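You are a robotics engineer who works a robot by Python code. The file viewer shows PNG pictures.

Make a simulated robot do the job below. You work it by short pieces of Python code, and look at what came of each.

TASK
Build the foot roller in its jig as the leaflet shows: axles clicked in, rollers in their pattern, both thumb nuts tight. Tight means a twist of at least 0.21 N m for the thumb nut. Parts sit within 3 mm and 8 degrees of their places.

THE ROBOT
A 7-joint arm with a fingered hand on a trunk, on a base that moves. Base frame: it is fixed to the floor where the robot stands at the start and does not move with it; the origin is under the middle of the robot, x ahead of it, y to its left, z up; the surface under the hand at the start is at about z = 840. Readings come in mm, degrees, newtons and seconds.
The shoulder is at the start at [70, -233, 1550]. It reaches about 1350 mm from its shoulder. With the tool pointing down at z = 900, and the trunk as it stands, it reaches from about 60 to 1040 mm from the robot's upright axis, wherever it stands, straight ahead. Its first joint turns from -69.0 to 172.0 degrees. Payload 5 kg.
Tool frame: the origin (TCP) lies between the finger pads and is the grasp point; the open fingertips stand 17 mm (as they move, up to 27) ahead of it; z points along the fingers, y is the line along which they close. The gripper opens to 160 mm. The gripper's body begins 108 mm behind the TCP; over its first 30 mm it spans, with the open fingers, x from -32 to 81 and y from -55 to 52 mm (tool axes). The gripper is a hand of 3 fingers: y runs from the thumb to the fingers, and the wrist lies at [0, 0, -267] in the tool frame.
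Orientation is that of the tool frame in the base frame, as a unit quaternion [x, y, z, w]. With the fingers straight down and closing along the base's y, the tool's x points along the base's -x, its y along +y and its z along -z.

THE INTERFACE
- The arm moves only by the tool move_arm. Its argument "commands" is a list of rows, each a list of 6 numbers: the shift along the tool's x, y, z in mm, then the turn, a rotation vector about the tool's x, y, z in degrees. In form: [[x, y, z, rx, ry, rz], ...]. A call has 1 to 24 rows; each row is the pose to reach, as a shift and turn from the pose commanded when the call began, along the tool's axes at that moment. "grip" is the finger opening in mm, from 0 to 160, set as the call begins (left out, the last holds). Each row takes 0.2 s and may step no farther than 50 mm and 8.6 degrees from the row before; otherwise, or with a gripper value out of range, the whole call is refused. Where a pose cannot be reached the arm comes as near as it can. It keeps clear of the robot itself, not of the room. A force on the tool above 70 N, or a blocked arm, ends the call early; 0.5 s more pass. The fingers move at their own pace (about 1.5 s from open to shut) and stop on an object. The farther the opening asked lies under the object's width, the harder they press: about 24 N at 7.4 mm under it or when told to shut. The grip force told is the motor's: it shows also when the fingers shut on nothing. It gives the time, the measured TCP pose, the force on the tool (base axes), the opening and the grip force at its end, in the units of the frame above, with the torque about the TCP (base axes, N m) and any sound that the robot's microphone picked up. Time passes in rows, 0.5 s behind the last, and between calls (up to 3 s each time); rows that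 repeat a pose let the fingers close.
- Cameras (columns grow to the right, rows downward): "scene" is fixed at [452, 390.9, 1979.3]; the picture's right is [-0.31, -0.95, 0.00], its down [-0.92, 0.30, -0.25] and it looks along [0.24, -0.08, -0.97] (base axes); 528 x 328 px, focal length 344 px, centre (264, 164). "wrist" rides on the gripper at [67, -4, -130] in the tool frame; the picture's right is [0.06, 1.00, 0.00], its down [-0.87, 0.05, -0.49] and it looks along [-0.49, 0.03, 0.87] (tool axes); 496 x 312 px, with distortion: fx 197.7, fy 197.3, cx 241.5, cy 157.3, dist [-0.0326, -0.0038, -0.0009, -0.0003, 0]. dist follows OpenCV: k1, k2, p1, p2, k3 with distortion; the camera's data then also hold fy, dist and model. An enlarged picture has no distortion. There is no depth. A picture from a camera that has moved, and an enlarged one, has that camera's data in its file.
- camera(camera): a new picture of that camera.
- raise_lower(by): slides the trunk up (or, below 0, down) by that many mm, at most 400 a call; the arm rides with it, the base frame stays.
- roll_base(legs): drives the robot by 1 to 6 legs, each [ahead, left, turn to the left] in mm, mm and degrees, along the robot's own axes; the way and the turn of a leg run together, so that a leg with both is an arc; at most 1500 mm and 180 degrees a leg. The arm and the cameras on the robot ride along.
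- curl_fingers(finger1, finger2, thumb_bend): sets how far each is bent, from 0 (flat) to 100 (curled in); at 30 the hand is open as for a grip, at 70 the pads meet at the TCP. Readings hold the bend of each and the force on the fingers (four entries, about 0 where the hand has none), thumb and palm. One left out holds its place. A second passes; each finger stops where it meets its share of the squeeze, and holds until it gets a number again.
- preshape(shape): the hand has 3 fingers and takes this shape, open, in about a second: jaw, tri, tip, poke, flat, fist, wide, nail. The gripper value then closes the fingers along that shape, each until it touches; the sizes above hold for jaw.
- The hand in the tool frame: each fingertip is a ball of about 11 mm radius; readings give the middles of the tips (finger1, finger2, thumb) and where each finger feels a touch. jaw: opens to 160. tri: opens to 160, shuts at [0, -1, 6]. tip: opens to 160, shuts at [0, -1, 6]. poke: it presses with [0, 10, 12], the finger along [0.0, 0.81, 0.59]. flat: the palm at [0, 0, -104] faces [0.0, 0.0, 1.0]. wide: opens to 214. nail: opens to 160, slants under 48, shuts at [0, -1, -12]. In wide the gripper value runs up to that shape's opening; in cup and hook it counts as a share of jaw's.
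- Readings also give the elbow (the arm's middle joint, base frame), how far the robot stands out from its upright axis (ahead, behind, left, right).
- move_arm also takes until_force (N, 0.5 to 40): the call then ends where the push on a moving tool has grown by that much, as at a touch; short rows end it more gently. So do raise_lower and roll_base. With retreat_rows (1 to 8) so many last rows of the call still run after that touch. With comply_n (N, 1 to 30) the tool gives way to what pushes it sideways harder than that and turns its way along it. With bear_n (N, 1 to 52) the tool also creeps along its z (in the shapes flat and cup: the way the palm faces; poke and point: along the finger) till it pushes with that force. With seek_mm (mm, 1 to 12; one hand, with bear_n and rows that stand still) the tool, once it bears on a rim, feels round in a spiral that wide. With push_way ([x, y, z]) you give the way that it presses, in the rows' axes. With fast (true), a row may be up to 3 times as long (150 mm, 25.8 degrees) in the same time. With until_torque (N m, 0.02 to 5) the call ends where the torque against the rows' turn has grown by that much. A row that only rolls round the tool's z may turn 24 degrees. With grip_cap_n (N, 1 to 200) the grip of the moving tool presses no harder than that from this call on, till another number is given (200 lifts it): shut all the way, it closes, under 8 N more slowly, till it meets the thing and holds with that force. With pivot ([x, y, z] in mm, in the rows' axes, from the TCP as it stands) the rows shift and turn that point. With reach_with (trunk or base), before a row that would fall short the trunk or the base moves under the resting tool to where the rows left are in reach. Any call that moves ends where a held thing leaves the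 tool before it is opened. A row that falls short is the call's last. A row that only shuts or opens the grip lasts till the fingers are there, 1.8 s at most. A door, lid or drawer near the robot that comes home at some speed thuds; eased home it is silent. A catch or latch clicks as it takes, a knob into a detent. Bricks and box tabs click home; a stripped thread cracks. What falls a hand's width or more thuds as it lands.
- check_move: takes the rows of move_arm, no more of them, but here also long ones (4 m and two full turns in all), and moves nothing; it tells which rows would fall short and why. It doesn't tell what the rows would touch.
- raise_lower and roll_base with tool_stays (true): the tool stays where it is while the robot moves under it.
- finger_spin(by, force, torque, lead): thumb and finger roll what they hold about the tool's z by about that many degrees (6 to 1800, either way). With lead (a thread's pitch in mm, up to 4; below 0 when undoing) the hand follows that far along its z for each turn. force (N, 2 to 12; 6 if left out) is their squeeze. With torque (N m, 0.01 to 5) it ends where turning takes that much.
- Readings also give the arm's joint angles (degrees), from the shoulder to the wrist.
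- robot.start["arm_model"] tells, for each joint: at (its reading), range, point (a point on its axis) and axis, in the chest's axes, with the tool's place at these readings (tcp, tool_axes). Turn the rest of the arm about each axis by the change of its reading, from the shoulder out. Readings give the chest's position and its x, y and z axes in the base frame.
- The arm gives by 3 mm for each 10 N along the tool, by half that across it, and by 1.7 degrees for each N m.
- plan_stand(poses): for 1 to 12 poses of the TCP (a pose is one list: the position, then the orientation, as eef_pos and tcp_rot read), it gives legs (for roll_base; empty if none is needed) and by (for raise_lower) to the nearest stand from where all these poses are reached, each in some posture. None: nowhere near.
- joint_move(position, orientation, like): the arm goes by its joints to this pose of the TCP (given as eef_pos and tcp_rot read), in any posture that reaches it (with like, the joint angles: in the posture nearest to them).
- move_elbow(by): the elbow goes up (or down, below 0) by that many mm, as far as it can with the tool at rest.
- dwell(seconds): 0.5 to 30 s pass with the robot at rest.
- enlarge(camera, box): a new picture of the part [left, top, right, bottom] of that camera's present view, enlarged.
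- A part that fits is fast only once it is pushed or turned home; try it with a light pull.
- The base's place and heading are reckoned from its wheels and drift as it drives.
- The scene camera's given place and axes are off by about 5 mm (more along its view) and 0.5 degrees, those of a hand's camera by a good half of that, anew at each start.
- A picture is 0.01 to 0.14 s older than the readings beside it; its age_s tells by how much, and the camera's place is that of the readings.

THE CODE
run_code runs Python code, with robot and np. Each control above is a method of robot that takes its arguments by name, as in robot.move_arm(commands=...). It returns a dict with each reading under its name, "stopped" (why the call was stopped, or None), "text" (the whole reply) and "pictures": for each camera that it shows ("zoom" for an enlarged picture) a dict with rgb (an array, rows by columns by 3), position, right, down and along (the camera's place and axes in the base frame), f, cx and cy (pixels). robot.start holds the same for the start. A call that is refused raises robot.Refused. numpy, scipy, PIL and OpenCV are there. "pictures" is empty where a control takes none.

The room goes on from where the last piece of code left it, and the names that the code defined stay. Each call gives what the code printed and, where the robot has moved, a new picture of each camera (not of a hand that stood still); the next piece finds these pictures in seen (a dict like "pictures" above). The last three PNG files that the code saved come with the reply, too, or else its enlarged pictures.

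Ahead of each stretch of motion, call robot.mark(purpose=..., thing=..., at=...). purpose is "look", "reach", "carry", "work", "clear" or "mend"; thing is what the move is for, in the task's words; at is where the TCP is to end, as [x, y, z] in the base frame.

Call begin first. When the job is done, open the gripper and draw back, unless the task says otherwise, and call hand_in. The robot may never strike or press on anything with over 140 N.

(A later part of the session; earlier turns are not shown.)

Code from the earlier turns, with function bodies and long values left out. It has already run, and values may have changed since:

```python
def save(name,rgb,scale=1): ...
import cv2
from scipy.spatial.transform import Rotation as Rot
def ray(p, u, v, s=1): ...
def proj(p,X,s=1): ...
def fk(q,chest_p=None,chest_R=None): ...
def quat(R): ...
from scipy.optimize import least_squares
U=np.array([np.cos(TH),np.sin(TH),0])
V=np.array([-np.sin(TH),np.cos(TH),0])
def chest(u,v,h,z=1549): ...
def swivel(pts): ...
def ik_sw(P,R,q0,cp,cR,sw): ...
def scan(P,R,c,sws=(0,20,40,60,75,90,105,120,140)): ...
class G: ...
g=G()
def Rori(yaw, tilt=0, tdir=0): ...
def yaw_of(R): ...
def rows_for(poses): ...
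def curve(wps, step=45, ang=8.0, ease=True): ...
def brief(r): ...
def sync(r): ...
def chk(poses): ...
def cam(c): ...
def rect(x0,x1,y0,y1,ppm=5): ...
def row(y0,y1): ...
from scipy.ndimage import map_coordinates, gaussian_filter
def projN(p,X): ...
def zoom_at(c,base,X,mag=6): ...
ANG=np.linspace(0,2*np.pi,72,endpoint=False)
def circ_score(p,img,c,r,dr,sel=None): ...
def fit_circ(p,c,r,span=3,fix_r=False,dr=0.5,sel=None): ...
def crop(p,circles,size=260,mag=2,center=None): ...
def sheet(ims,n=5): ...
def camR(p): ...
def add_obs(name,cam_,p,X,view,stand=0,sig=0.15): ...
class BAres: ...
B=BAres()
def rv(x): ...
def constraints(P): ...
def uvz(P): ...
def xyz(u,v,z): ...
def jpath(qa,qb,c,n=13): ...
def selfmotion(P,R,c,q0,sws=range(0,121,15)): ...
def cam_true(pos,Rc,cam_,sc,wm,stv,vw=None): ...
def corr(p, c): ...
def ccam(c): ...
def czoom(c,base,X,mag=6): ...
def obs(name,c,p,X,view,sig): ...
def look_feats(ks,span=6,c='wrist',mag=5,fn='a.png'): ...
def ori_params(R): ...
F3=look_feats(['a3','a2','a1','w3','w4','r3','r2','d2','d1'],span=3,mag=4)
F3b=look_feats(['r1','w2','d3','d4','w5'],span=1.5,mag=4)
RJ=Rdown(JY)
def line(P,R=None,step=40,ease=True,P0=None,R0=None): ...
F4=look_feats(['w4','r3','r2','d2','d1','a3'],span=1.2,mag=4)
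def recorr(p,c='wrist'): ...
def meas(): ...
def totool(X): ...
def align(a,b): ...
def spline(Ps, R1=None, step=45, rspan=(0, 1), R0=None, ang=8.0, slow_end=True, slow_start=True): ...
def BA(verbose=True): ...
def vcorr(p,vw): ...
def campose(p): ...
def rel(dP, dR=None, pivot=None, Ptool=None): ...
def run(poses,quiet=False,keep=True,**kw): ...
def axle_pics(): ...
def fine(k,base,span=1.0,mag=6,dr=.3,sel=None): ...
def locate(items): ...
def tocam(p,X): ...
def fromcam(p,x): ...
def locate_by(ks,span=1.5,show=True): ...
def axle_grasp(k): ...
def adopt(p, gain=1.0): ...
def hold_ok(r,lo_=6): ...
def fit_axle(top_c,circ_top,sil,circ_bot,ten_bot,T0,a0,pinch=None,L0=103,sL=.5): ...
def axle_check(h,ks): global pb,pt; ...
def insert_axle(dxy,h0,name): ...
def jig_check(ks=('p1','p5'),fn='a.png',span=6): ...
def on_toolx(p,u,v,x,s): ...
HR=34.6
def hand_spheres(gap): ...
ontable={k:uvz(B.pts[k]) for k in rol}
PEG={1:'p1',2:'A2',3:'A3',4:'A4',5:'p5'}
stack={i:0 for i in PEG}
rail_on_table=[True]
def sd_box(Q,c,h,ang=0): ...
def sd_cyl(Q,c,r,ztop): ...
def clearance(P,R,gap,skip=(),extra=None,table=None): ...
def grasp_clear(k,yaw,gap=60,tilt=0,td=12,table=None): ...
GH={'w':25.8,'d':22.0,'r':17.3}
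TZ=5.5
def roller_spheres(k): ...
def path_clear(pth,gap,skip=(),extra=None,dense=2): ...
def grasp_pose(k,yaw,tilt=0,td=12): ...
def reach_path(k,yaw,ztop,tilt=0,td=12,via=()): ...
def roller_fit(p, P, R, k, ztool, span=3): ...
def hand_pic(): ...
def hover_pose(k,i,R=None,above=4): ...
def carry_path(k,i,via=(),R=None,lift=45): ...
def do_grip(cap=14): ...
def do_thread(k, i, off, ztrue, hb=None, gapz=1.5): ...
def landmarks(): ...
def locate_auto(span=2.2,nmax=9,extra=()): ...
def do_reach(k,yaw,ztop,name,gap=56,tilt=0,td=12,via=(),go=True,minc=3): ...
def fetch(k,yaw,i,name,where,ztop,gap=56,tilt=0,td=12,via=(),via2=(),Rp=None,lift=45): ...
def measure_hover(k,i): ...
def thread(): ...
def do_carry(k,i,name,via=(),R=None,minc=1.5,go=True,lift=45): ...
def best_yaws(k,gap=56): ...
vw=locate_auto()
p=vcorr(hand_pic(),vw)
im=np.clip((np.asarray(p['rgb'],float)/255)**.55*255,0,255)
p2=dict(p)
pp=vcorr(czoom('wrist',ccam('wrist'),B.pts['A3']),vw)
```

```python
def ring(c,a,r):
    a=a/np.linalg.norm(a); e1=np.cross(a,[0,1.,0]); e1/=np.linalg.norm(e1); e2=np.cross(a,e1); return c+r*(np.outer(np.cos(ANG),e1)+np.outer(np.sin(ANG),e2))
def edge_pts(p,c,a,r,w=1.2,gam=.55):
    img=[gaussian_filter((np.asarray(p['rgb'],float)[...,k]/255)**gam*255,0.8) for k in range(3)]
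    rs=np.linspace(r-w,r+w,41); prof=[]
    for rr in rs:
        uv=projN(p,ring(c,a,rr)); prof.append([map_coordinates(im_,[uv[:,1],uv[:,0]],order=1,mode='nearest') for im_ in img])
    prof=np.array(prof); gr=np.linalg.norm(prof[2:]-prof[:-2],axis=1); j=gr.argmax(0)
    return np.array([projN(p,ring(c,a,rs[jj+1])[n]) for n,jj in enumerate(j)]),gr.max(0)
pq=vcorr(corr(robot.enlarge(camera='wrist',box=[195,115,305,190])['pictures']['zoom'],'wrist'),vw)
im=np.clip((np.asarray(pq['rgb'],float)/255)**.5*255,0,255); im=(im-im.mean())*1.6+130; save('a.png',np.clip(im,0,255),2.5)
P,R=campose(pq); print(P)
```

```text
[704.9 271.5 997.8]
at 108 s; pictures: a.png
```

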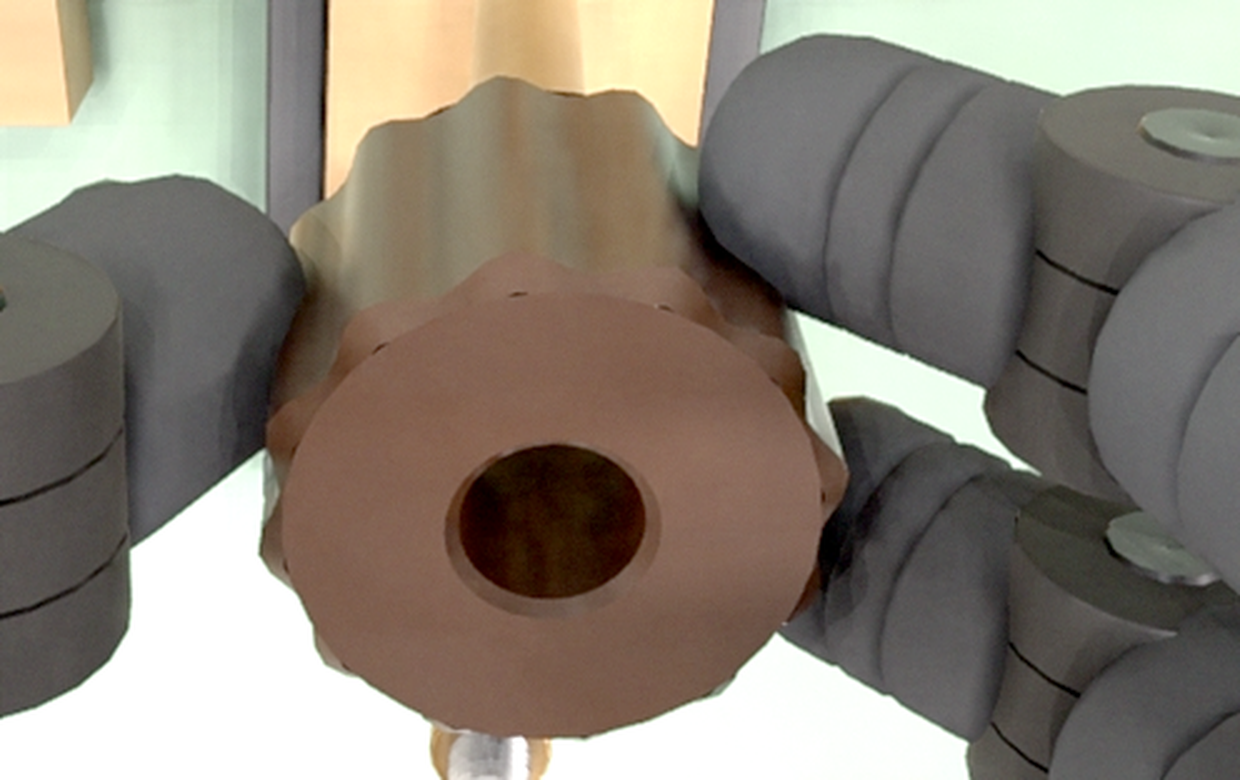

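```python
def fit_dark(p,s,face,outer,inner,ridges,C0):
    def cd(uv,C,a,r):
        o,d=ray(p,*uv,s); X=o+d*((C-o)@a)/(d@a); return X-C
    def f(x):
        C=x[:3]; a=np.array([x[3],x[4],1.]); a/=np.linalg.norm(a); out=[]
        out+=[(np.linalg.norm(cd(uv,C,a,0))-x[5])/.12 for uv in face]
        out+=[(np.linalg.norm(cd(uv,C,a,0))-7.5)/.1 for uv in outer]
        out+=[(np.linalg.norm(cd(uv,C-a,a,0))-6.5)/.1 for uv in inner]
        for t,b in ridges:
            v1=cd(t,C-a*x[6],a,0); v2=cd(b,C-a*(HR-x[6]),a,0); out.extend((v1-v2)/.4); out.append((np.linalg.norm(v1)-21.3)/.4)
        out+=[(x[5]-19)/1,(x[6]-2)/.7]
        return np.array(out)
    s_=least_squares(f,np.r_[C0,0,0,19,2]); x=s_.x; a=np.array([x[3],x[4],1.]); a/=np.linalg.norm(a)
    print('cost',round(s_.cost,1),'rface %.1f ch %.1f'%(x[5],x[6]),'sd',np.round(np.sqrt(np.diag(np.linalg.inv(s_.jac.T@s_.jac))),3).tolist()); return x[:3],a
C,a=fit_dark(pq,2.5,[(282,535),(824,505),(545,291),(552,736),(385,345),(740,350),(345,670),(735,680)],[(445,530),(661,527),(553,618)],[(460,522),(646,520),(553,444),(553,599)],[((522,251),(500,75)),((677,268),(632,91)),((358,313),(372,128))],P+[0,5,7])
peg=B.pts['A2']+xyz(0,-.65,0)
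print('top',uvz(C)-uvz(peg),'bottom',uvz(C-a*HR)-uvz(peg),'axis uv',np.round(uvz(a),3).tolist(),'tool',R.T@(C-P))
```

```text
cost 13.1 rface 18.9 ch 2.0 sd [0.112, 0.34, 0.572, 0.006, 0.007, 0.102, 0.295]
top [-2.   3.3 25.1] bottom [-0.5  1.6 -9.4] axis uv [-0.045, 0.047, 0.998] tool [ -4.6   2.8 -10.9]
at 108 s; pictures: none, as the robot has not moved
```

```python
RF={'d':18.9,'w':19.3,'r':16.4}; RH=[6.5,7.5]
def fit_face(p,C0,ty,free_r=False,z=None,it=3,a0=None,verbose=True,w0=1.2):
    C=np.array(C0,float); a=np.array([0,0,1.]) if a0 is None else np.array(a0); rf=RF[ty]
    for n in range(it):
        w=w0 if n==0 else .5
        E=[]
        for which,(dep,rr,ww) in enumerate([(0,rf,w),(1,RH[0],min(w,.55))]):
            uv,gr=edge_pts(p,C-a*dep,a,rr,ww)
            for q,g_ in zip(uv,gr):
                if g_>2.0: E.append((which,ray(p,*q)[1],min(g_,8)/8))
        W_=np.array([e[0] for e in E]); D=np.array([e[1] for e in E]); Wt=np.array([e[2] for e in E]); o=p['position']
        def f(x):
            a_=np.array([x[3],x[4],1.]); a_/=np.linalg.norm(a_); Cc=x[:3]-np.outer(W_,a_)
            X=o+D*(((Cc-o)@a_)/(D@a_))[:,None]; e=np.linalg.norm(X-Cc,axis=1)-np.where(W_==0,x[5],x[6])
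            return np.r_[e*Wt/.07,(x[5]-RF[ty])/(3 if free_r else .02),(x[6]-RH[0])/.1,0 if z is None else (x[2]-z)/.01]
        s=least_squares(f,np.r_[C,a[0]/a[2],a[1]/a[2],rf,RH[0]],loss='cauchy'); C=s.x[:3]; a=np.array([s.x[3],s.x[4],1.]); a/=np.linalg.norm(a); rf=s.x[5]
    if verbose: print('   face n',len(E),'inl',int((np.abs(s.fun)<2).sum()),'rf %.2f rh %.2f'%(rf,s.x[6]),'axis uv',np.round(uvz(a)[:2],3).tolist())
    return C,a,rf
def draw(p,rings,center,size=420,mag=1.5,gam=.65):
    im=cv2.resize(((np.asarray(p['rgb'],float)/255)**gam*255).astype(np.uint8),None,fx=mag,fy=mag,interpolation=cv2.INTER_CUBIC)
    for c,a,r in rings:
        for q in (projN(p,ring(np.array(c),np.array(a,float),r)[::2])+.5)*mag-.5: cv2.circle(im,(int(round(q[0])),int(round(q[1]))),1,(0,255,255),-1)
    m=(projN(p,np.array(center))+.5)*mag
    return cv2.getRectSubPix(im,(size,size),(float(m[0]),float(m[1])))
C2,a2,rf=fit_face(pq,C,'d',a0=a,w0=.8)
print('top',uvz(C2)-uvz(peg),'bottom',uvz(C2-a2*HR)-uvz(peg))
c_,r_,s=fit_circ(pq,C-[0,0,1],6.5,span=1.5,dr=.3,fix_r=True)
C3,a3_,rf=fit_face(pq,c_+[0,0,1],'d',w0=.9)
print('top',uvz(C3)-uvz(peg),'bottom',uvz(C3-a3_*HR)-uvz(peg))
save('a.png',draw(pq,[(C2,a2,18.9),(C2-a2,a2,6.5),(C2-a2*32.6,a2,21.3)],C2-a2*10,size=640,mag=2))
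# calibrate face radii on rollers that stand on the mat (earlier pictures)
for k,F,v in [('w3',F3,'W3'),('r3',F3,'W3'),('d2',F3,'W3'),('w4',F4,'W4'),('r3',F4,'W4'),('d2',F4,'W4'),('d3',F3b,'W3'),('d4',F3b,'W3'),('r1',F3b,'W3'),('w2',F3b,'W3')]:
    print(k,end=''); p_=vcorr(F[k][0],B.vw[v]); fit_face(p_,B.pts[k]+[0,0,1],k[0],free_r=True,z=883.9)
```

```text
face n 127 inl 120 rf 18.90 rh 6.58 axis uv [-0.045, 0.049]
top [-2.   3.7 24.4] bottom [ -0.4   2.  -10.1]
   face n 127 inl 121 rf 18.90 rh 6.58 axis uv [-0.045, 0.049]
top [-2.   3.7 24.4] bottom [ -0.4   2.  -10.1]
w3   face n 99 inl 95 rf 18.89 rh 6.46 axis uv [-0.007, -0.017]
r3   face n 120 inl 117 rf 15.62 rh 6.50 axis uv [0.002, 0.011]
d2   face n 113 inl 96 rf 18.78 rh 6.47 axis uv [0.008, -0.002]
w4   face n 83 inl 76 rf 18.97 rh 6.45 axis uv [0.001, -0.004]
r3   face n 123 inl 109 rf 16.40 rh 6.42 axis uv [0.002, 0.011]
d2   face n 124 inl 101 rf 18.75 rh 6.48 axis uv [0.005, -0.004]
d3   face n 109 inl 94 rf 18.80 rh 6.59 axis uv [0.02, 0.024]
d4   face n 122 inl 104 rf 18.86 rh 6.63 axis uv [-0.013, 0.006]
r1   face n 110 inl 94 rf 16.41 rh 6.36 axis uv [0.006, 0.006]
w2   face n 102 inl 91 rf 19.06 rh 6.53 axis uv [0.005, -0.001]
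at 108 s; pictures: a.png
```

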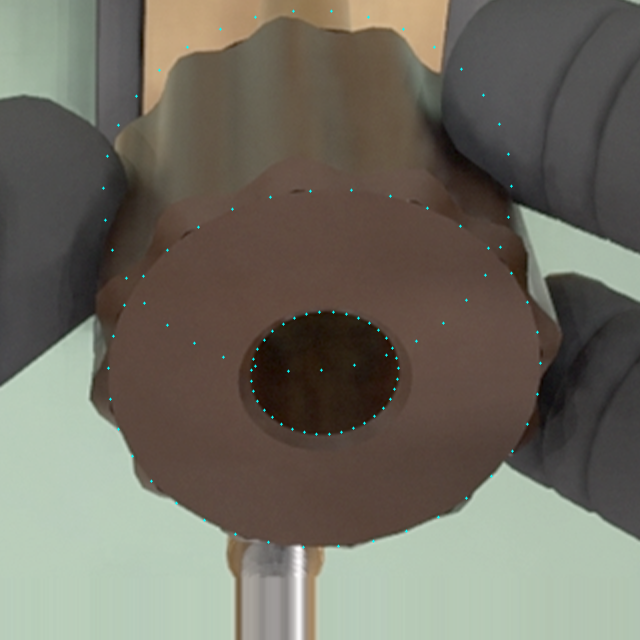

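```python
RF.update(d=18.8,w=19.0,r=15.6)
def thread(gapz=1.5,gain=1.0):
    # uses g.C (top centre), g.a (axis), g.peg_xy, g.Pt (true tool position)
    i=g.i; bot=g.C-g.a*HR; dR=align(g.a,np.array([0,0,1.]))
    if np.degrees(np.arccos(g.a[2]))<1.0: dR=np.eye(3)
    d=np.r_[(g.peg_xy-bot[:2])*gain,0]; Pa,Ra=rel(d,dR,bot,g.Pt)
    dz=bot[2]-(867.8+HR*stack[i]+gapz); rvv=Rot.from_matrix(dR).as_rotvec()
    rows=[(g.P+(Pa-g.P)*.7-[0,0,.3],Rot.from_rotvec(rvv*.7).as_matrix()@g.R),(Pa-[0,0,1],Ra)]+[(Pa-[0,0,x],Ra) for x in np.linspace(1,dz,int(np.ceil((dz-1)/10))+1)[1:]]
    z0=g.Pt[2]; r=run(rows,until_force=7)
    if r['stopped']: print('STOP after',z0-r['eef_pos'][2],'of',dz); raise RuntimeError('stopped')
    stack[i]+=1; g.peg=i; return r
robot.mark(purpose='mend',thing='dark roller onto the second axle',at=[705,270,897])
g.C,g.a,_=fit_face(pq,C2,'d',a0=a2,w0=.5); g.peg_xy=peg[:2]; g.Pt=P; print(uvz(g.C-g.a*HR)-uvz(peg))
r=thread()
p=hand_pic(); save('b.png',p['rgb'],2)
```

```text
face n 127 inl 121 rf 18.80 rh 6.54 axis uv [-0.046, 0.048]
[-0.4  1.7 -9.5]
t 114.1 pos [705.1, 269.5, 892.8] yaw 102.5 zaxis [-0.052, 0.034, -0.998] F [1.2, 0.5, -0.6] T [0.0, 0.01, 0.01] gap 31.7 gf 13.1 stopped None
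   q [83.2, 48.1, -122.7, 114.9, -55.5, -16.0, -28.0] elbow v -239 z 1485 ff [4.0, 9.1, 0.1, 0.1, 10.6, 0.1] tips [[14.6, 24.2, 5.5], [-15.5, 27.7, 6.1], [-0.3, -26.3, 3.5]]
    {'touch': [[7.7, 19.6, 6.1], [-13.2, 20.7, 5.8], [-2.3, -18.3, 4.8]], "joints allow a turn about the tool's z of": [200.0, -150.0]}
   err [-0.9 -0.4 -0.3] [0.15, -0.28, 0.23]
at 114 s; pictures: scene, wrist, b.png
```

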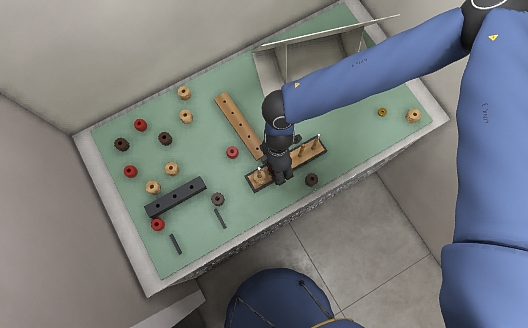

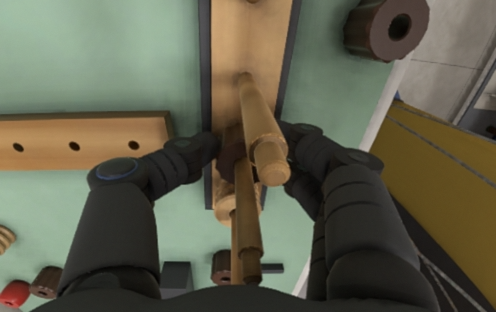

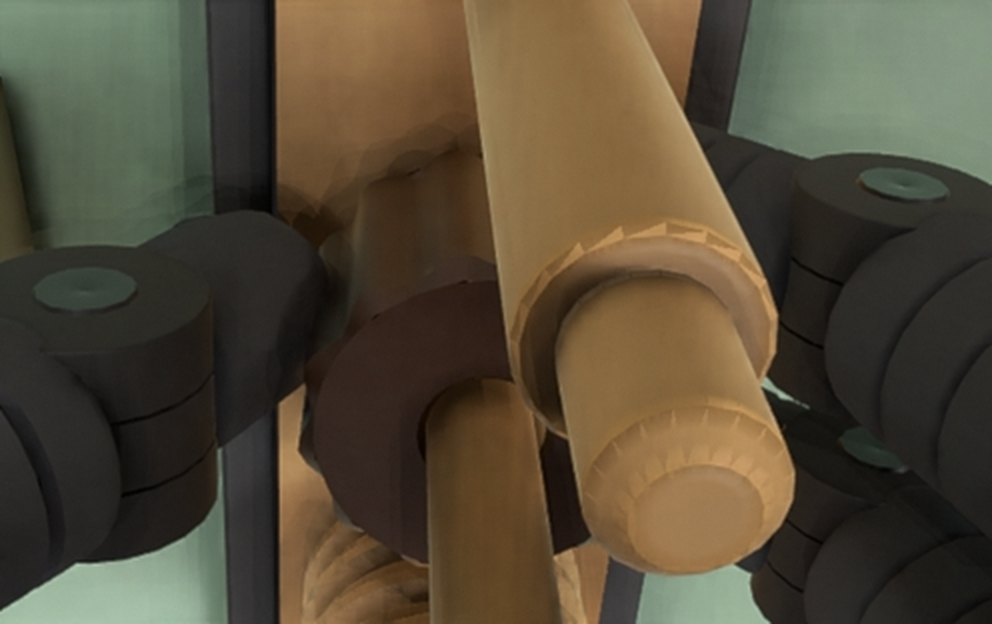

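```python
def update_jig(span=2.0):
    Sc=ccam('scene'); d={}
    for k in ('p1','p5'):
        p=czoom('scene',Sc,B.pts[k]); c_,r_,s=fit_circ(p,B.pts[k],3.03,span=span,fix_r=True,dr=.4)
        if s>11.5: d[k]=c_-B.pts[k]
    print('  jig',{k:np.round(uvz(v)[:2],2).tolist() for k,v in d.items()})
    if not d: return False
    d1=d.get('p1',d.get('p5')); d5=d.get('p5',d1); dv=((d1+d5)/2)@V
    for i,k in PEG.items():
        t=(i-1)/4; B.pts[k]=B.pts[k]+U*((d1*(1-t)+d5*t)@U)+V*dv
    return True
def measure_hover(k,i):
    update_jig()
    vw=locate_auto(); p=vcorr(corr(robot.enlarge(camera='wrist',box=[182,112,304,189])['pictures']['zoom'],'wrist'),vw); P,R=campose(p); c_,r_,s=roller_fit(p,P,R,k,P[2]+g.ztop,span=4)
    g.C,g.a,_=fit_face(p,c_+[0,0,1],k[0],w0=1.0); g.peg_xy=B.pts[PEG[i]][:2].copy(); g.Pt=P; g.k=k; g.i=i; g.hp=p
    pg=B.pts[PEG[i]]
    print('  hover: tool',P,g.P,'top in tool',R.T@(g.C-P),'expected z %.1f'%(-g.ztop-1),'top off',uvz(g.C-pg),'bottom off',uvz(g.C-g.a*HR-pg))
    rb={'d':21.3,'w':21.3,'r':15.6}[k[0]]
    save('b.png',np.hstack([cv2.resize(g.ims[0],(520,520)),draw(p,[(g.C,g.a,RF[k[0]]),(g.C-g.a,g.a,6.5),(g.C-g.a*(31.5 if k[0]!='r' else HR),g.a,rb)],g.C-g.a*10,size=520,mag=1.6)]))
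def do_grip(cap=11):
    r=run([(g.P,g.R)],grip=0,grip_cap_n=cap,quiet=True); print('  grip gap',r['finger_gap'],'ff',r['finger forces'])
    assert hold_ok(r,1.2) and 25<r['finger_gap']<46
    return r
def brief(r):
    print('t',r['t'],'pos',r['eef_pos'],'F',r['ft_force'],'gap',r['finger_gap'],'ff',[r['finger forces'][j] for j in(0,1,4)],'q',r['joint angles'],'elbow v %.0f z %.0f'%(np.array(r['elbow'])@V,r['elbow'][2]),'STOPPED '+str(r['stopped']) if r['stopped'] else '',r.get('heard',''))
g.P=g.P+[-.2,-.4,-.2]
CY=1.0
fetch('r4',102,3,'red roller','the middle axle',1030)
```

```text
rows 11 clear (18.0, 'peg1', [805.0, 162.0, 1028.0]) (21.7, 'peg1')
t 117.8 pos [807.1, 383.3, 871.7] F [-0.3, 0.3, 0.8] gap 56.2 ff [0.1, 0.0, 0.1] q [82.5, 33.6, -120.2, 100.0, -56.6, -12.2, -25.1] elbow v -123 z 1469  
   err [-0.1 -0.   0.3] [0.27, -0.22, 0.02]
  before grip: tool [807.1 383.8 872.1] [807.2 383.3 871.4] roller in tool [  0.3   1.8 -10.8] 4.4
Traceback (most recent call last):
  File "code84", line 29, in <module>
    fetch('r4',102,3,'red roller','the middle axle',1030)
    ~~~~~^^^^^^^^^^^^^^^^^^^^^^^^^^^^^^^^^^^^^^^^^^^^^^^^
  File "code77", line 33, in fetch
    if not(s>4.5 and np.linalg.norm((c_-B.pts[k])[:2])<4): save('b.png',g.ims[0]); raise RuntimeError('check roller')
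                                                                                   ^^^^^^^^^^^^^^^^^^^^^^^^^^^^^^^^^^
RuntimeError: check roller
at 118 s; pictures: scene, wrist, b.png
```

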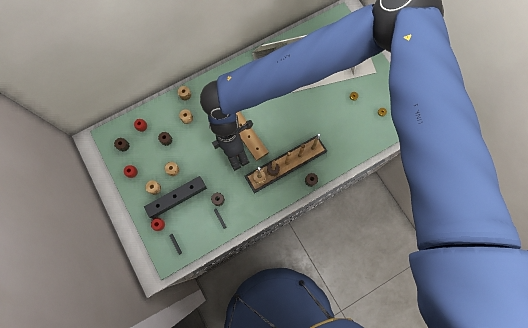

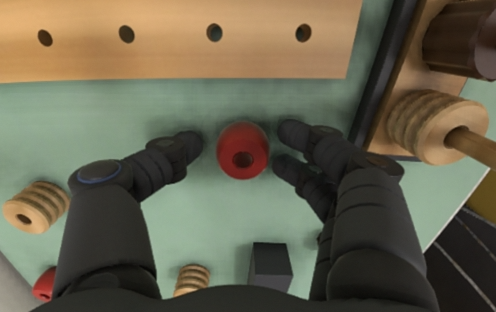

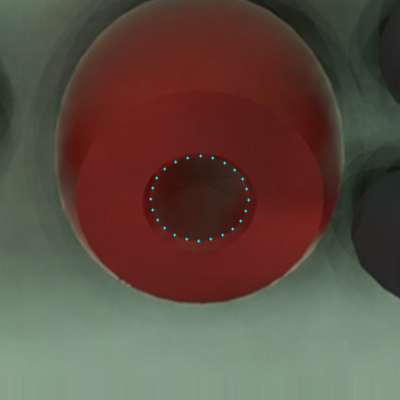

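```python
RF['r']=16.4
vw=locate_auto(); p=vcorr(corr(robot.enlarge(camera='wrist',box=[182,112,304,189])['pictures']['zoom'],'wrist'),vw)
C,a,rf=fit_face(p,B.pts['r4']+[0,0,1],'r',free_r=True,z=883.9,w0=1.0); print(C-B.pts['r4'],campose(p)[0])
save('a.png',draw(p,[(C,a,rf),(C-a,a,6.5)],C-a*10,size=520,mag=1.6))
def finish_fetch(k,i,name,where,via2=(),Rp=None,lift=45):
    do_grip(); do_carry(k,i,name+' onto '+where,via2,Rp,lift=lift); measure_hover(k,i)
def fetch(k,yaw,i,name,where,ztop,gap=56,tilt=0,td=12,via=(),via2=(),Rp=None,lift=45):
    do_reach(k,yaw,ztop,name,gap,tilt,td,via)
    p=hand_pic(); P,R=campose(p); c_,r_,s=roller_fit(p,P,R,k,882.9,span=4); t=R.T@(c_-P); print('  before grip: tool',P,g.P,'roller in tool',t,round(s,1))
    g.ims=[crop(p,[(c_,6.55)],size=400,mag=1.6)]; g.ztop=882.9-(P[2]*.5+g.P[2]*.5)
    if not(s>3.2 and np.linalg.norm((c_-B.pts[k])[:2])<4): save('b.png',g.ims[0]); raise RuntimeError('check roller')
    finish_fetch(k,i,name,where,via2,Rp,lift)
finish_fetch('r4',3,'red roller','the middle axle')
```

```text
['t4', 't5', 't3', 't2', 'w2'] view [0.3, 0.17, -0.32, -0.0, -0.01, -0.03] res [0.3, 0.2, -0.3, 0.2, -0.0, -0.3, -0.2, -0.2, 0.2, -0.1]
   face n 111 inl 111 rf 16.44 rh 6.59 axis uv [-0.001, 0.005]
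[-0.4 -0.   1. ] [807.5 384.  871.7]
  grip gap 32.1 ff [3.4, 3.9, 0.1, 0.0, 7.0, 0.1]
rows 9 clear (24.2, 'peg1', [821.0, 155.0, 1014.0])
t 121.8 pos [715.9, 222.3, 1009.0] F [0.1, -0.5, 0.6] gap 31.1 ff [5.6, 5.4, 9.9] q [93.8, 55.7, -121.5, 124.3, -64.6, -14.1, -24.7] elbow v -285 z 1556  
   err [ 0.4 -0.3 -1.4] [0.43, -0.2, 0.08]
  jig {'p1': [-0.06, -0.21], 'p5': [-0.09, -0.32]}
['t4', 't3', 't2', 't1', 'w2', 'w1', 'w4', 'd4'] view [1.19, 0.52, 0.22, -0.0, -0.09, -0.0] res [0.2, 0.1, -0.2, -0.2, -0.1, 0.1, -0.1, 0.2, -0.0, 0.1, 0.1, 0.1, 0.2, -0.3, -0.5, -0.1]
   face n 127 inl 124 rf 16.40 rh 6.51 axis uv [-0.011, 0.01]
  hover: tool [ 717.2  223.1 1010. ] [ 715.5  222.6 1010.4] top in tool [  0.2   1.4 -12.9] expected z -12.2 top off [ 1.4  0.2 39.3] bottom off [ 1.8 -0.2  4.7]
at 122 s; pictures: scene, wrist, a.png, b.png
```

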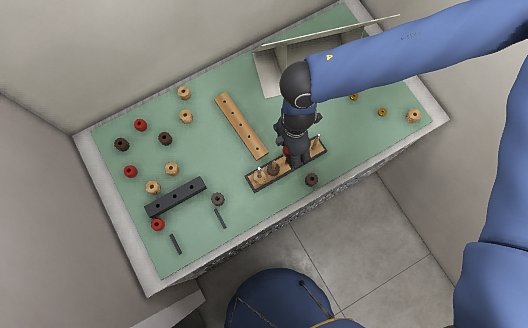

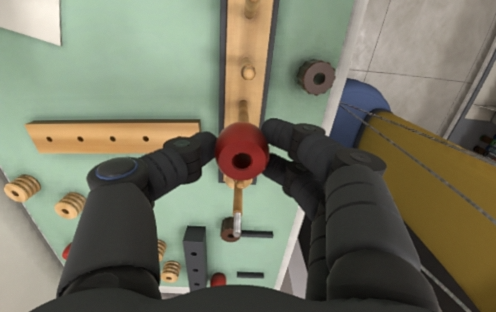

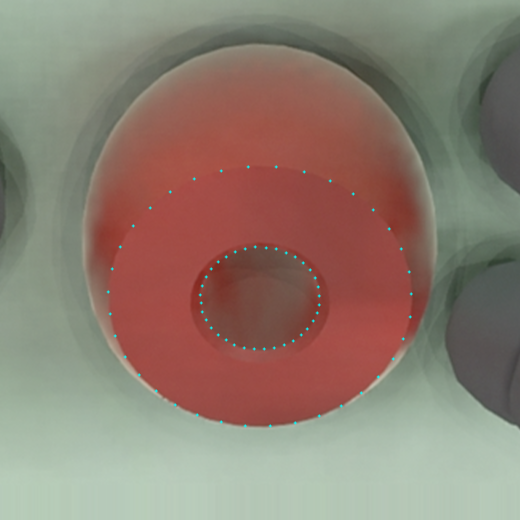

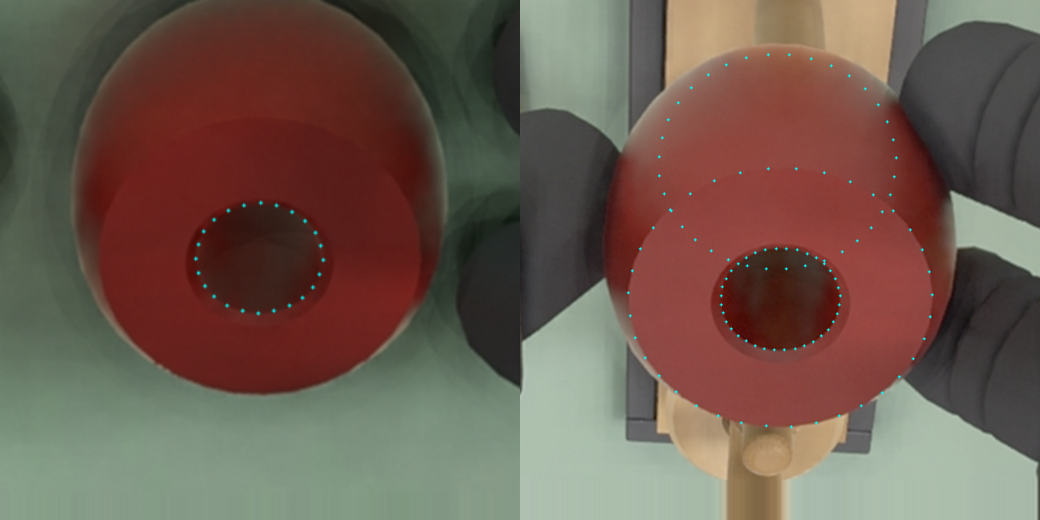

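```python
def neighbor_check(vw,js,show=True):
    Wc=ccam('wrist'); out=[]; ims=[]
    for j in js:
        if j not in PEG: continue
        k=PEG[j]; X=B.pts[k] if k[0]=='p' else B.pts[k]-[0,0,12.7]; rr=3.03 if k[0]=='p' else 5.95
        uv=proj(Wc,X)
        if not(10<uv[1]<300): continue
        p=vcorr(czoom('wrist',Wc,X),vw); c_,r_,s=fit_circ(p,X,rr,span=1.8,fix_r=True,dr=.2); print('  nb',k,np.round(uvz(c_-X)[:2],2).tolist(),round(s,1)); out.append((k,c_-X,s)); ims.append(crop(p,[(c_,rr)],size=300,mag=1.5))
    if show and ims: save('a.png',np.hstack(ims))
    return out
nb=neighbor_check(g.hp['vw'],[4,1])
```

```text
nb A4 [-0.11, 0.07] 6.8
  nb p1 [-0.03, 0.5] 7.1
at 122 s; pictures: a.png
```

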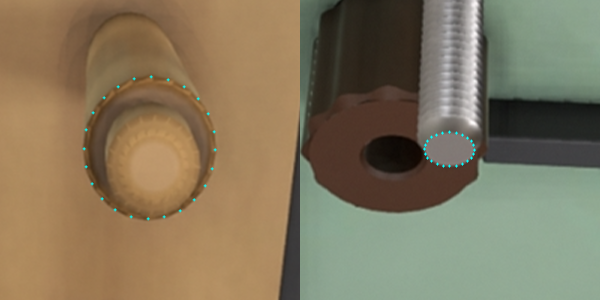

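```python
def thread(gapz=1.5,fade=0.4):
    i=g.i; bot=g.C-g.a*HR; dR=align(g.a,np.array([0,0,1.]))
    if np.degrees(np.arccos(g.a[2]))<1.0: dR=np.eye(3)
    lag=(g.Pt-g.P)[:2]
    d=np.r_[g.peg_xy-bot[:2]+fade*lag,0]; Pa,Ra=rel(d,dR,bot,g.Pt)
    dz=bot[2]-(867.8+HR*stack[i]+gapz); rvv=Rot.from_matrix(dR).as_rotvec()
    rows=[(g.P+(Pa-g.P)*.7-[0,0,.3],Rot.from_rotvec(rvv*.7).as_matrix()@g.R),(Pa-[0,0,1],Ra)]+[(Pa-[0,0,x],Ra) for x in np.linspace(1,dz,int(np.ceil((dz-1)/10))+1)[1:]]
    z0=g.Pt[2]; r=run(rows,until_force=7)
    if r['stopped']: print('STOP after',z0-r['eef_pos'][2],'of',dz); raise RuntimeError('stopped')
    stack[i]+=1; g.peg=i
    vw=locate_auto(nmax=5); P,R=campose(vcorr(ccam('wrist'),vw)); print('  down: actual-commanded',P-g.P)
    return r
def carry_path(k,i,via=(),R=None,lift=45):
    hv,R=hover_pose(k,i,R); top=max(hv[2]+30,1006+GH[k[0]]+TZ+10)
    d=hv-g.P; d[2]=0; L=np.linalg.norm(d); e=d/L
    pts=[g.P,g.P+[0,0,lift]]+list(via)
    if not len(via):
        if L>200: pts.append(np.r_[(g.P+e*(L-150)*.6)[:2],g.P[2]+lift+(top-g.P[2]-lift)*.65])
        pts.append(np.r_[(hv-e*min(75,L*.8))[:2],top-3 if L>140 else top-12])
    pts+=[np.r_[(hv-e*min(18,L*.25))[:2],top+4],hv+[0,0,24],hv]
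    tot=np.linalg.norm(np.diff(np.array(pts),axis=0),axis=1).sum()
    return spline(pts,R,rspan=(lift/tot,1-45/tot)),hv
g.inhand=np.array([0,1.0,0])
def hover_pose(k,i,R=None,above=3.5):
    R=RJ if R is None else R
    c=B.pts[PEG[i]]+[0,0,above+GH[k[0]]]; return c-R@np.array([g.inhand[0],g.inhand[1],TZ]),R
def finish_fetch(k,i,name,where,via2=(),Rp=None,lift=45):
    do_grip()
    p=hand_pic(); P,R=campose(p); c_,r_,s=roller_fit(p,P,R,k,P[2]+g.ztop,span=4); c_[2]=P[2]-TZ; t=R.T@(c_-P); print('  gripped at',t[:2],round(s,1))
    g.inhand=np.r_[t[:2],0] if s>3.2 and np.linalg.norm(t[:2])<6 else np.array([0,1.,0])
    do_carry(k,i,name+' onto '+where,via2,Rp,lift=lift); measure_hover(k,i); neighbor_check(g.hp['vw'],[i+1],show=False)
thread()
best_yaws('d5'); best_yaws('d4')
```

```text
t 127.2 pos [715.6, 223.0, 891.5] F [0.6, 0.0, 0.0] gap 30.8 ff [5.4, 5.3, 10.0] q [83.7, 52.0, -124.1, 115.9, -55.0, -20.0, -30.9] elbow v -266 z 1490  
   err [1.3 0.3 0.1] [0.43, -0.2, 0.08]
['t3'] view [0.26, -0.32, -0.09, -0.01, -0.0, -0.02] res [-0.1, -0.1]
  down: actual-commanded [ 0.9 -0.  -0.3]
d5 -3:25 7:30 17:31 27:35 37:31 47:25 57:20 67:16 77:12 87:7 97:4 107:9 117:10 127:8 137:10 147:16 157:18 167:16 177:11 187:11 197:16 207:17
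d4 -3:13 7:8 17:4 27:2 37:1 47:1 57:1 67:2 77:1 87:1 97:1 107:-3 117:-8 127:-5 137:-1 147:4 157:11 167:19 177:24 187:19 197:13 207:8
at 127 s; pictures: scene, wrist, 435_zoom.png, 436_zoom.png
```

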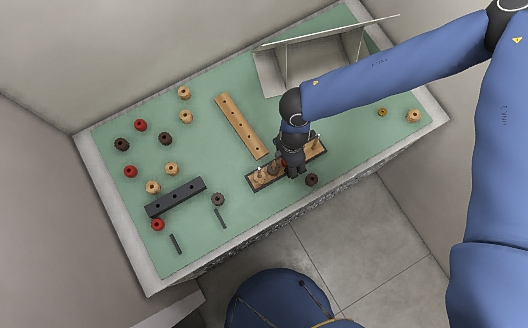

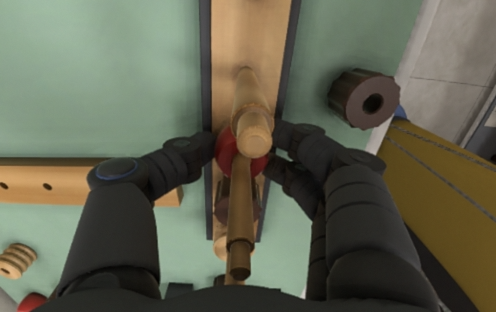

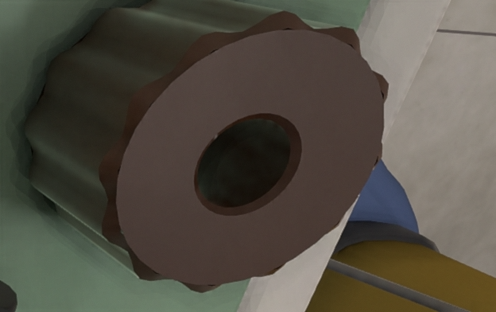

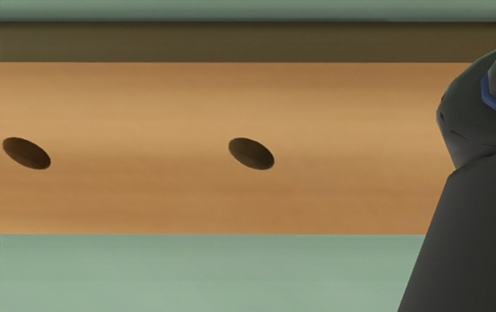

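```python
g.P=g.P+[.5,.3,0]; g.R=rv([.3,-.15,0])@g.R
fetch('d5',57,4,'dark roller','the fourth axle',1030,lift=120)
```

```text
rows 12 clear (16.0, 'peg4', [678.0, 39.0, 999.0]) (16.0, 'peg4')
t 131.3 pos [635.4, 162.7, 875.5] F [0.3, 0.2, 0.2] gap 55.2 ff [0.0, 0.1, 0.1] q [77.8, 60.7, -122.6, 122.2, -54.6, -27.3, 9.9] elbow v -317 z 1471  
   err [ 0.1  0.3 -0.6] [-0.31, 0.09, 0.07]
  before grip: tool [636.3 162.3 875. ] [635.3 162.4 876.1] roller in tool [ 1.   2.5 -7.9] 5.0
  grip gap 32.6 ff [3.3, 4.3, 0.0, 0.0, 7.7, 0.1]
  gripped at [0.7 1.2] 4.8
rows 11 clear (27.1, 'peg5', [655.0, 28.0, 887.0])
t 135.3 pos [726.5, 173.1, 1014.0] F [0.2, 0.4, -0.6] gap 32.6 ff [4.6, 6.1, 10.7] q [91.7, 61.7, -117.3, 123.0, -67.7, -13.3, -31.0] elbow v -320 z 1545  
   err [ 0.3  0.9 -0.6] [-0.09, 0.07, -0.01]
  jig {'p1': [-0.02, 0.03]}
['t2', 't1', 'w1'] view [0.54, 0.01, 0.27, -0.0, -0.02, -0.02] res [-0.0, 0.2, -0.3, -0.2, 0.4, -0.2]
   face n 123 inl 113 rf 18.80 rh 6.53 axis uv [-0.01, -0.007]
  hover: tool [ 726.8  171.9 1013.9] [ 726.2  172.2 1014.6] top in tool [ 0.5  2.2 -8.9] expected z -8.4 top off [-0.4 -0.3 39.2] bottom off [-0.1 -0.1  4.7]
  nb p5 [-0.08, 0.12] 12.9
at 135 s; pictures: scene, wrist, b.png
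```

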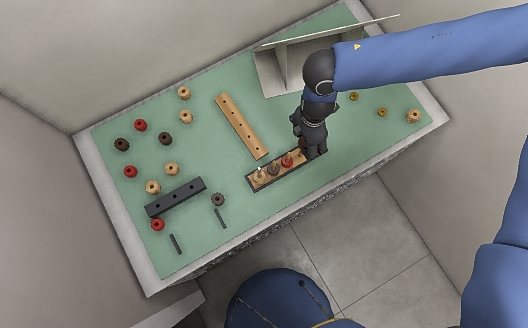

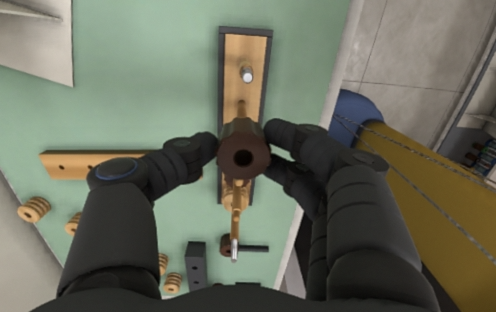

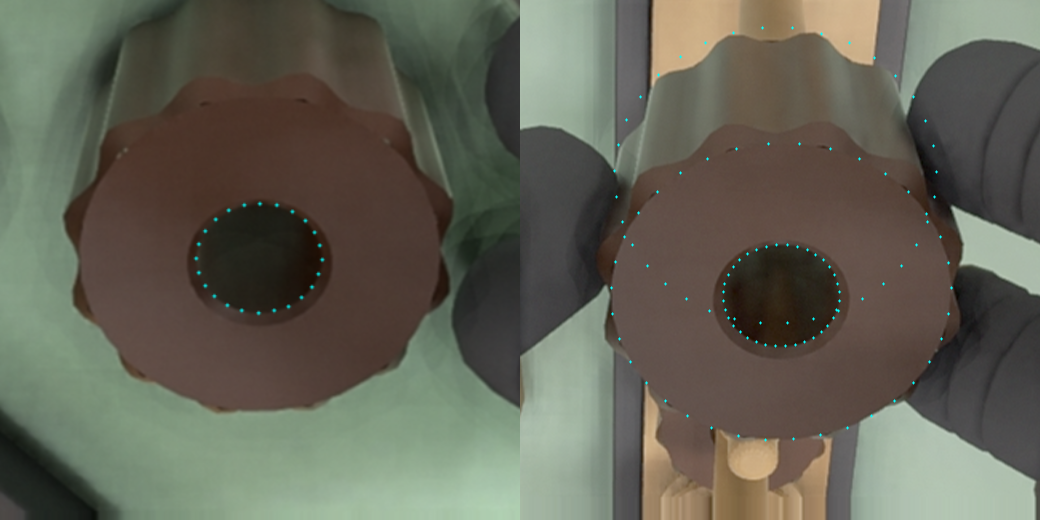

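```python
thread()
pth,gp,R=reach_path('w6',65,1032)
r=g.last; cp=np.array(r['chest position']);cR=np.array(r['chest axes']).T; q=np.array(r['joint angles']); sw=swivel(fk(q,cp,cR)[2]); print('swivel',sw,'stands out',r['stands out'])
for P_,R_ in pth:
    q,e,el=ik_sw(P_,R_,q,cp,cR,sw); print(uvz(P_),q,round(e,1),uvz(el))
do_reach('w6',65,1032,'wooden roller',go=False)
```

```text
t 140.8 pos [725.6, 171.3, 895.7] F [-0.4, -0.2, 0.2] gap 32.9 ff [5.7, 5.6, 11.0] q [82.0, 57.8, -120.6, 114.6, -57.0, -18.9, -37.0] elbow v -300 z 1488  
   err [-0.9 -0.8  0.1] [-0.0, -0.0, -0.08]
['t5', 't2'] view [-1.31, -0.33, 1.52, 0.05, -0.05, 0.02] res [0.8, -0.1, -0.7, 0.4]
  down: actual-commanded [ 0.1 -0.6  0.4]
swivel 114.48839907563661 stands out [658.0, 280.0, 280.0, 795.0]
[746.4  18.6 918.6] [  84.9   58.1 -121.9  115.6  -57.8  -17.3  -36.2] 0.0 [ 582.4 -306.2 1502.4]
[746.4  18.6 961.5] [  91.3   58.7 -124.8  118.9  -59.6  -15.   -33.6] 0.0 [ 580.1 -310.3 1536.4]
[ 746.4   18.6 1005.8] [  98.1   59.  -127.8  121.9  -61.3  -12.1  -31.2] 0.0 [ 575.9 -313.  1572.1]
[ 742.6   -1.7 1037.8] [ 104.1   61.3 -131.   123.6  -62.3   -9.6  -30. ] 0.0 [ 553.  -326.1 1598.3]
[ 734.6  -44.8 1041.5] [ 107.3   65.8 -134.2  122.9  -62.4   -8.8  -31.7] 0.0 [ 512.9 -348.4 1601.6]
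[ 726.6  -88.1 1037. ] [ 109.9   69.9 -137.2  121.3  -62.2   -8.5  -33.9] 0.0 [ 474.9 -366.4 1598.4]
[ 718.6 -131.3 1030.7] [ 112.9   73.7 -140.7  119.2  -61.9   -8.   -36.1] 0.0 [ 439.2 -380.4 1593.8]
[ 710.7 -174.2 1023.3] [ 116.6   77.1 -144.8  116.7  -61.6   -7.4  -38.4] 0.0 [ 406.7 -390.8 1588.3]
[ 702.8 -217.  1015. ] [ 121.    80.1 -149.7  113.6  -61.3   -6.6  -40.6] 0.0 [ 377.7 -398.4 1581.9]
[ 694.9 -259.5 1005.5] [ 126.3   82.7 -155.4  110.2  -61.    -5.7  -42.7] 0.0 [ 352.8 -403.6 1574.4]
[ 687.1 -301.7  994.4] [ 132.    84.9 -161.5  106.3  -60.7   -4.8  -44.8] 0.0 [ 332.3 -407.  1565.3]
[ 679.5 -342.5  979.1] [ 134.    86.9 -164.   101.8  -60.2   -3.9  -46.7] 0.0 [ 317.  -409.  1552.8]
[ 672.4 -381.   958.4] [ 111.4   88.6 -142.1   96.9  -59.6   -3.2  -48.5] 0.0 [ 307.2 -409.7 1535.9]
[ 669.3 -398.   921.5] [ 32.9  87.3 -65.   92.6 -58.2  -3.8 -48.9] 0.0 [ 308.5 -408.1 1508. ]
[ 669.3 -398.   893.8] [ 24.9  85.3 -58.   90.5 -57.   -4.8 -50.2] 0.0 [ 313.2 -405.7 1487.6]
[ 669.3 -398.   879.9] [ 23.   84.2 -56.7  89.4 -56.5  -5.2 -50.8] 0.0 [ 315.6 -404.2 1477.4]
rows 16 clear (19.9, 'peg5', [746.0, 19.0, 907.0]) (33.9, 'peg5')
at 141 s; pictures: scene, wrist, 462_zoom.png, 463_zoom.png
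```

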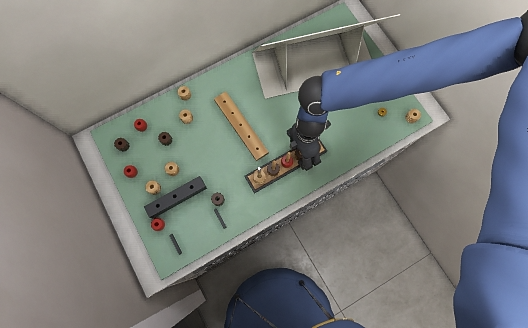

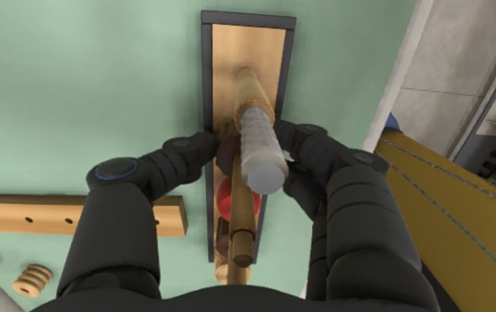

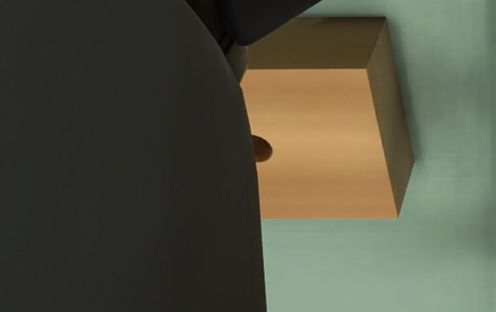

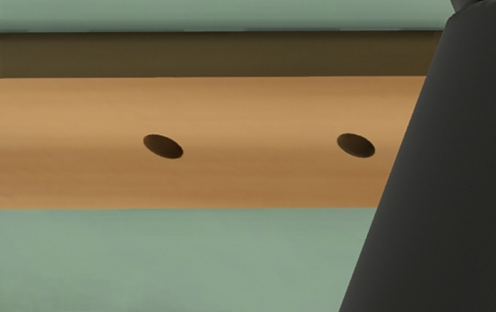

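```python
do_reach('w6',65,1032,'wooden roller')
print(g.last['stands out'])
p=hand_pic(); P,R=campose(p); c_,r_,s=roller_fit(p,P,R,'w6',882.9,span=4); t=R.T@(c_-P); print('  before grip: tool',P,g.P,'roller in tool',t,round(s,1),c_-B.pts['w6'])
g.ims=[crop(p,[(c_,6.55)],size=400,mag=1.6)]; g.ztop=882.9-(P[2]*.5+g.P[2]*.5); save('b.png',g.ims[0])
```

```text
rows 16 clear (19.9, 'peg5', [746.0, 19.0, 907.0]) (33.9, 'peg5')
t 146.1 pos [738.1, -251.5, 880.2] F [-0.5, -0.2, -0.1] gap 55.9 ff [0.0, 0.1, 0.1] q [85.0, 84.8, -125.4, 91.5, -49.6, -2.0, -46.4] elbow v -399 z 1520  
   err [ 1.1 -0.1  0.3] [-0.16, 0.04, 0.25]
[555.0, 280.0, 280.0, 870.0]
  before grip: tool [ 738.1 -251.2  880.1] [ 737.  -251.4  879.9] roller in tool [-0.6  1.4 -2.8] 8.6 [ 1.  1. -0.]
at 146 s; pictures: scene, wrist, b.png
```

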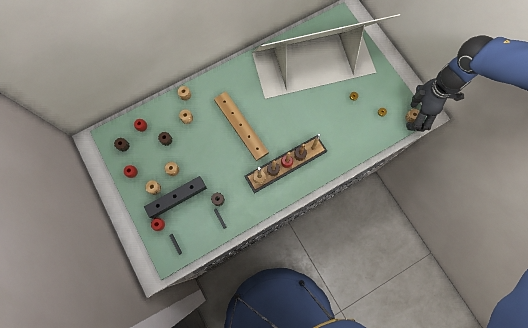

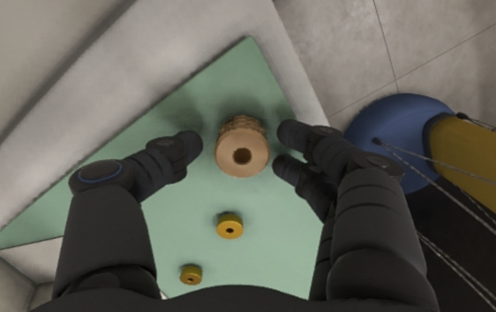

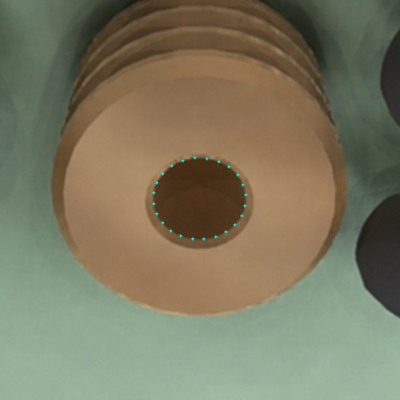

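```python
Wc=ccam('wrist'); NZ={k:czoom('wrist',Wc,B.pts[k]-[0,0,4]) for k in('n1','n2')}; w6obs=(p,c_)
save('c.png',np.hstack([draw(NZ[k],[(B.pts[k],[0,0,1],4.25),(B.pts[k],[0,0,1],14)],B.pts[k]-[0,0,5],size=600,mag=2.6,gam=.8) for k in NZ]))
finish_fetch('w6',5,'wooden roller','the right post')
```

```text
grip gap 32.4 ff [4.1, 5.0, 0.0, 0.1, 8.1, 0.0]
  gripped at [-0.7  1.8] 8.0
rows 13 clear (29.1, 'peg5', [744.0, -46.0, 1069.0])
t 150.8 pos [738.0, 120.3, 1035.2] F [1.0, -0.3, -1.4] gap 31.5 ff [3.3, 6.0, 8.3] q [91.0, 68.0, -112.7, 122.0, -71.2, -11.1, -37.6] elbow v -351 z 1542  
   err [ 0.4  0.2 -1. ] [0.13, 0.34, 0.15]
  jig {'p1': [-0.02, -0.06]}
['w1'] view [-0.23, -0.05, -0.33, -0.03, 0.03, 0.01] res [0.2, -0.1]
   face n 130 inl 123 rf 19.00 rh 6.49 axis uv [-0.026, -0.021]
  hover: tool [ 737.9  120.7 1036.1] [ 737.6  120.1 1036.2] top in tool [-0.6  2.4 -4.7] expected z -3.9 top off [-0.1  0.5 39.4] bottom off [0.8 1.2 4.8]
at 151 s; pictures: scene, wrist, c.png, b.png
```

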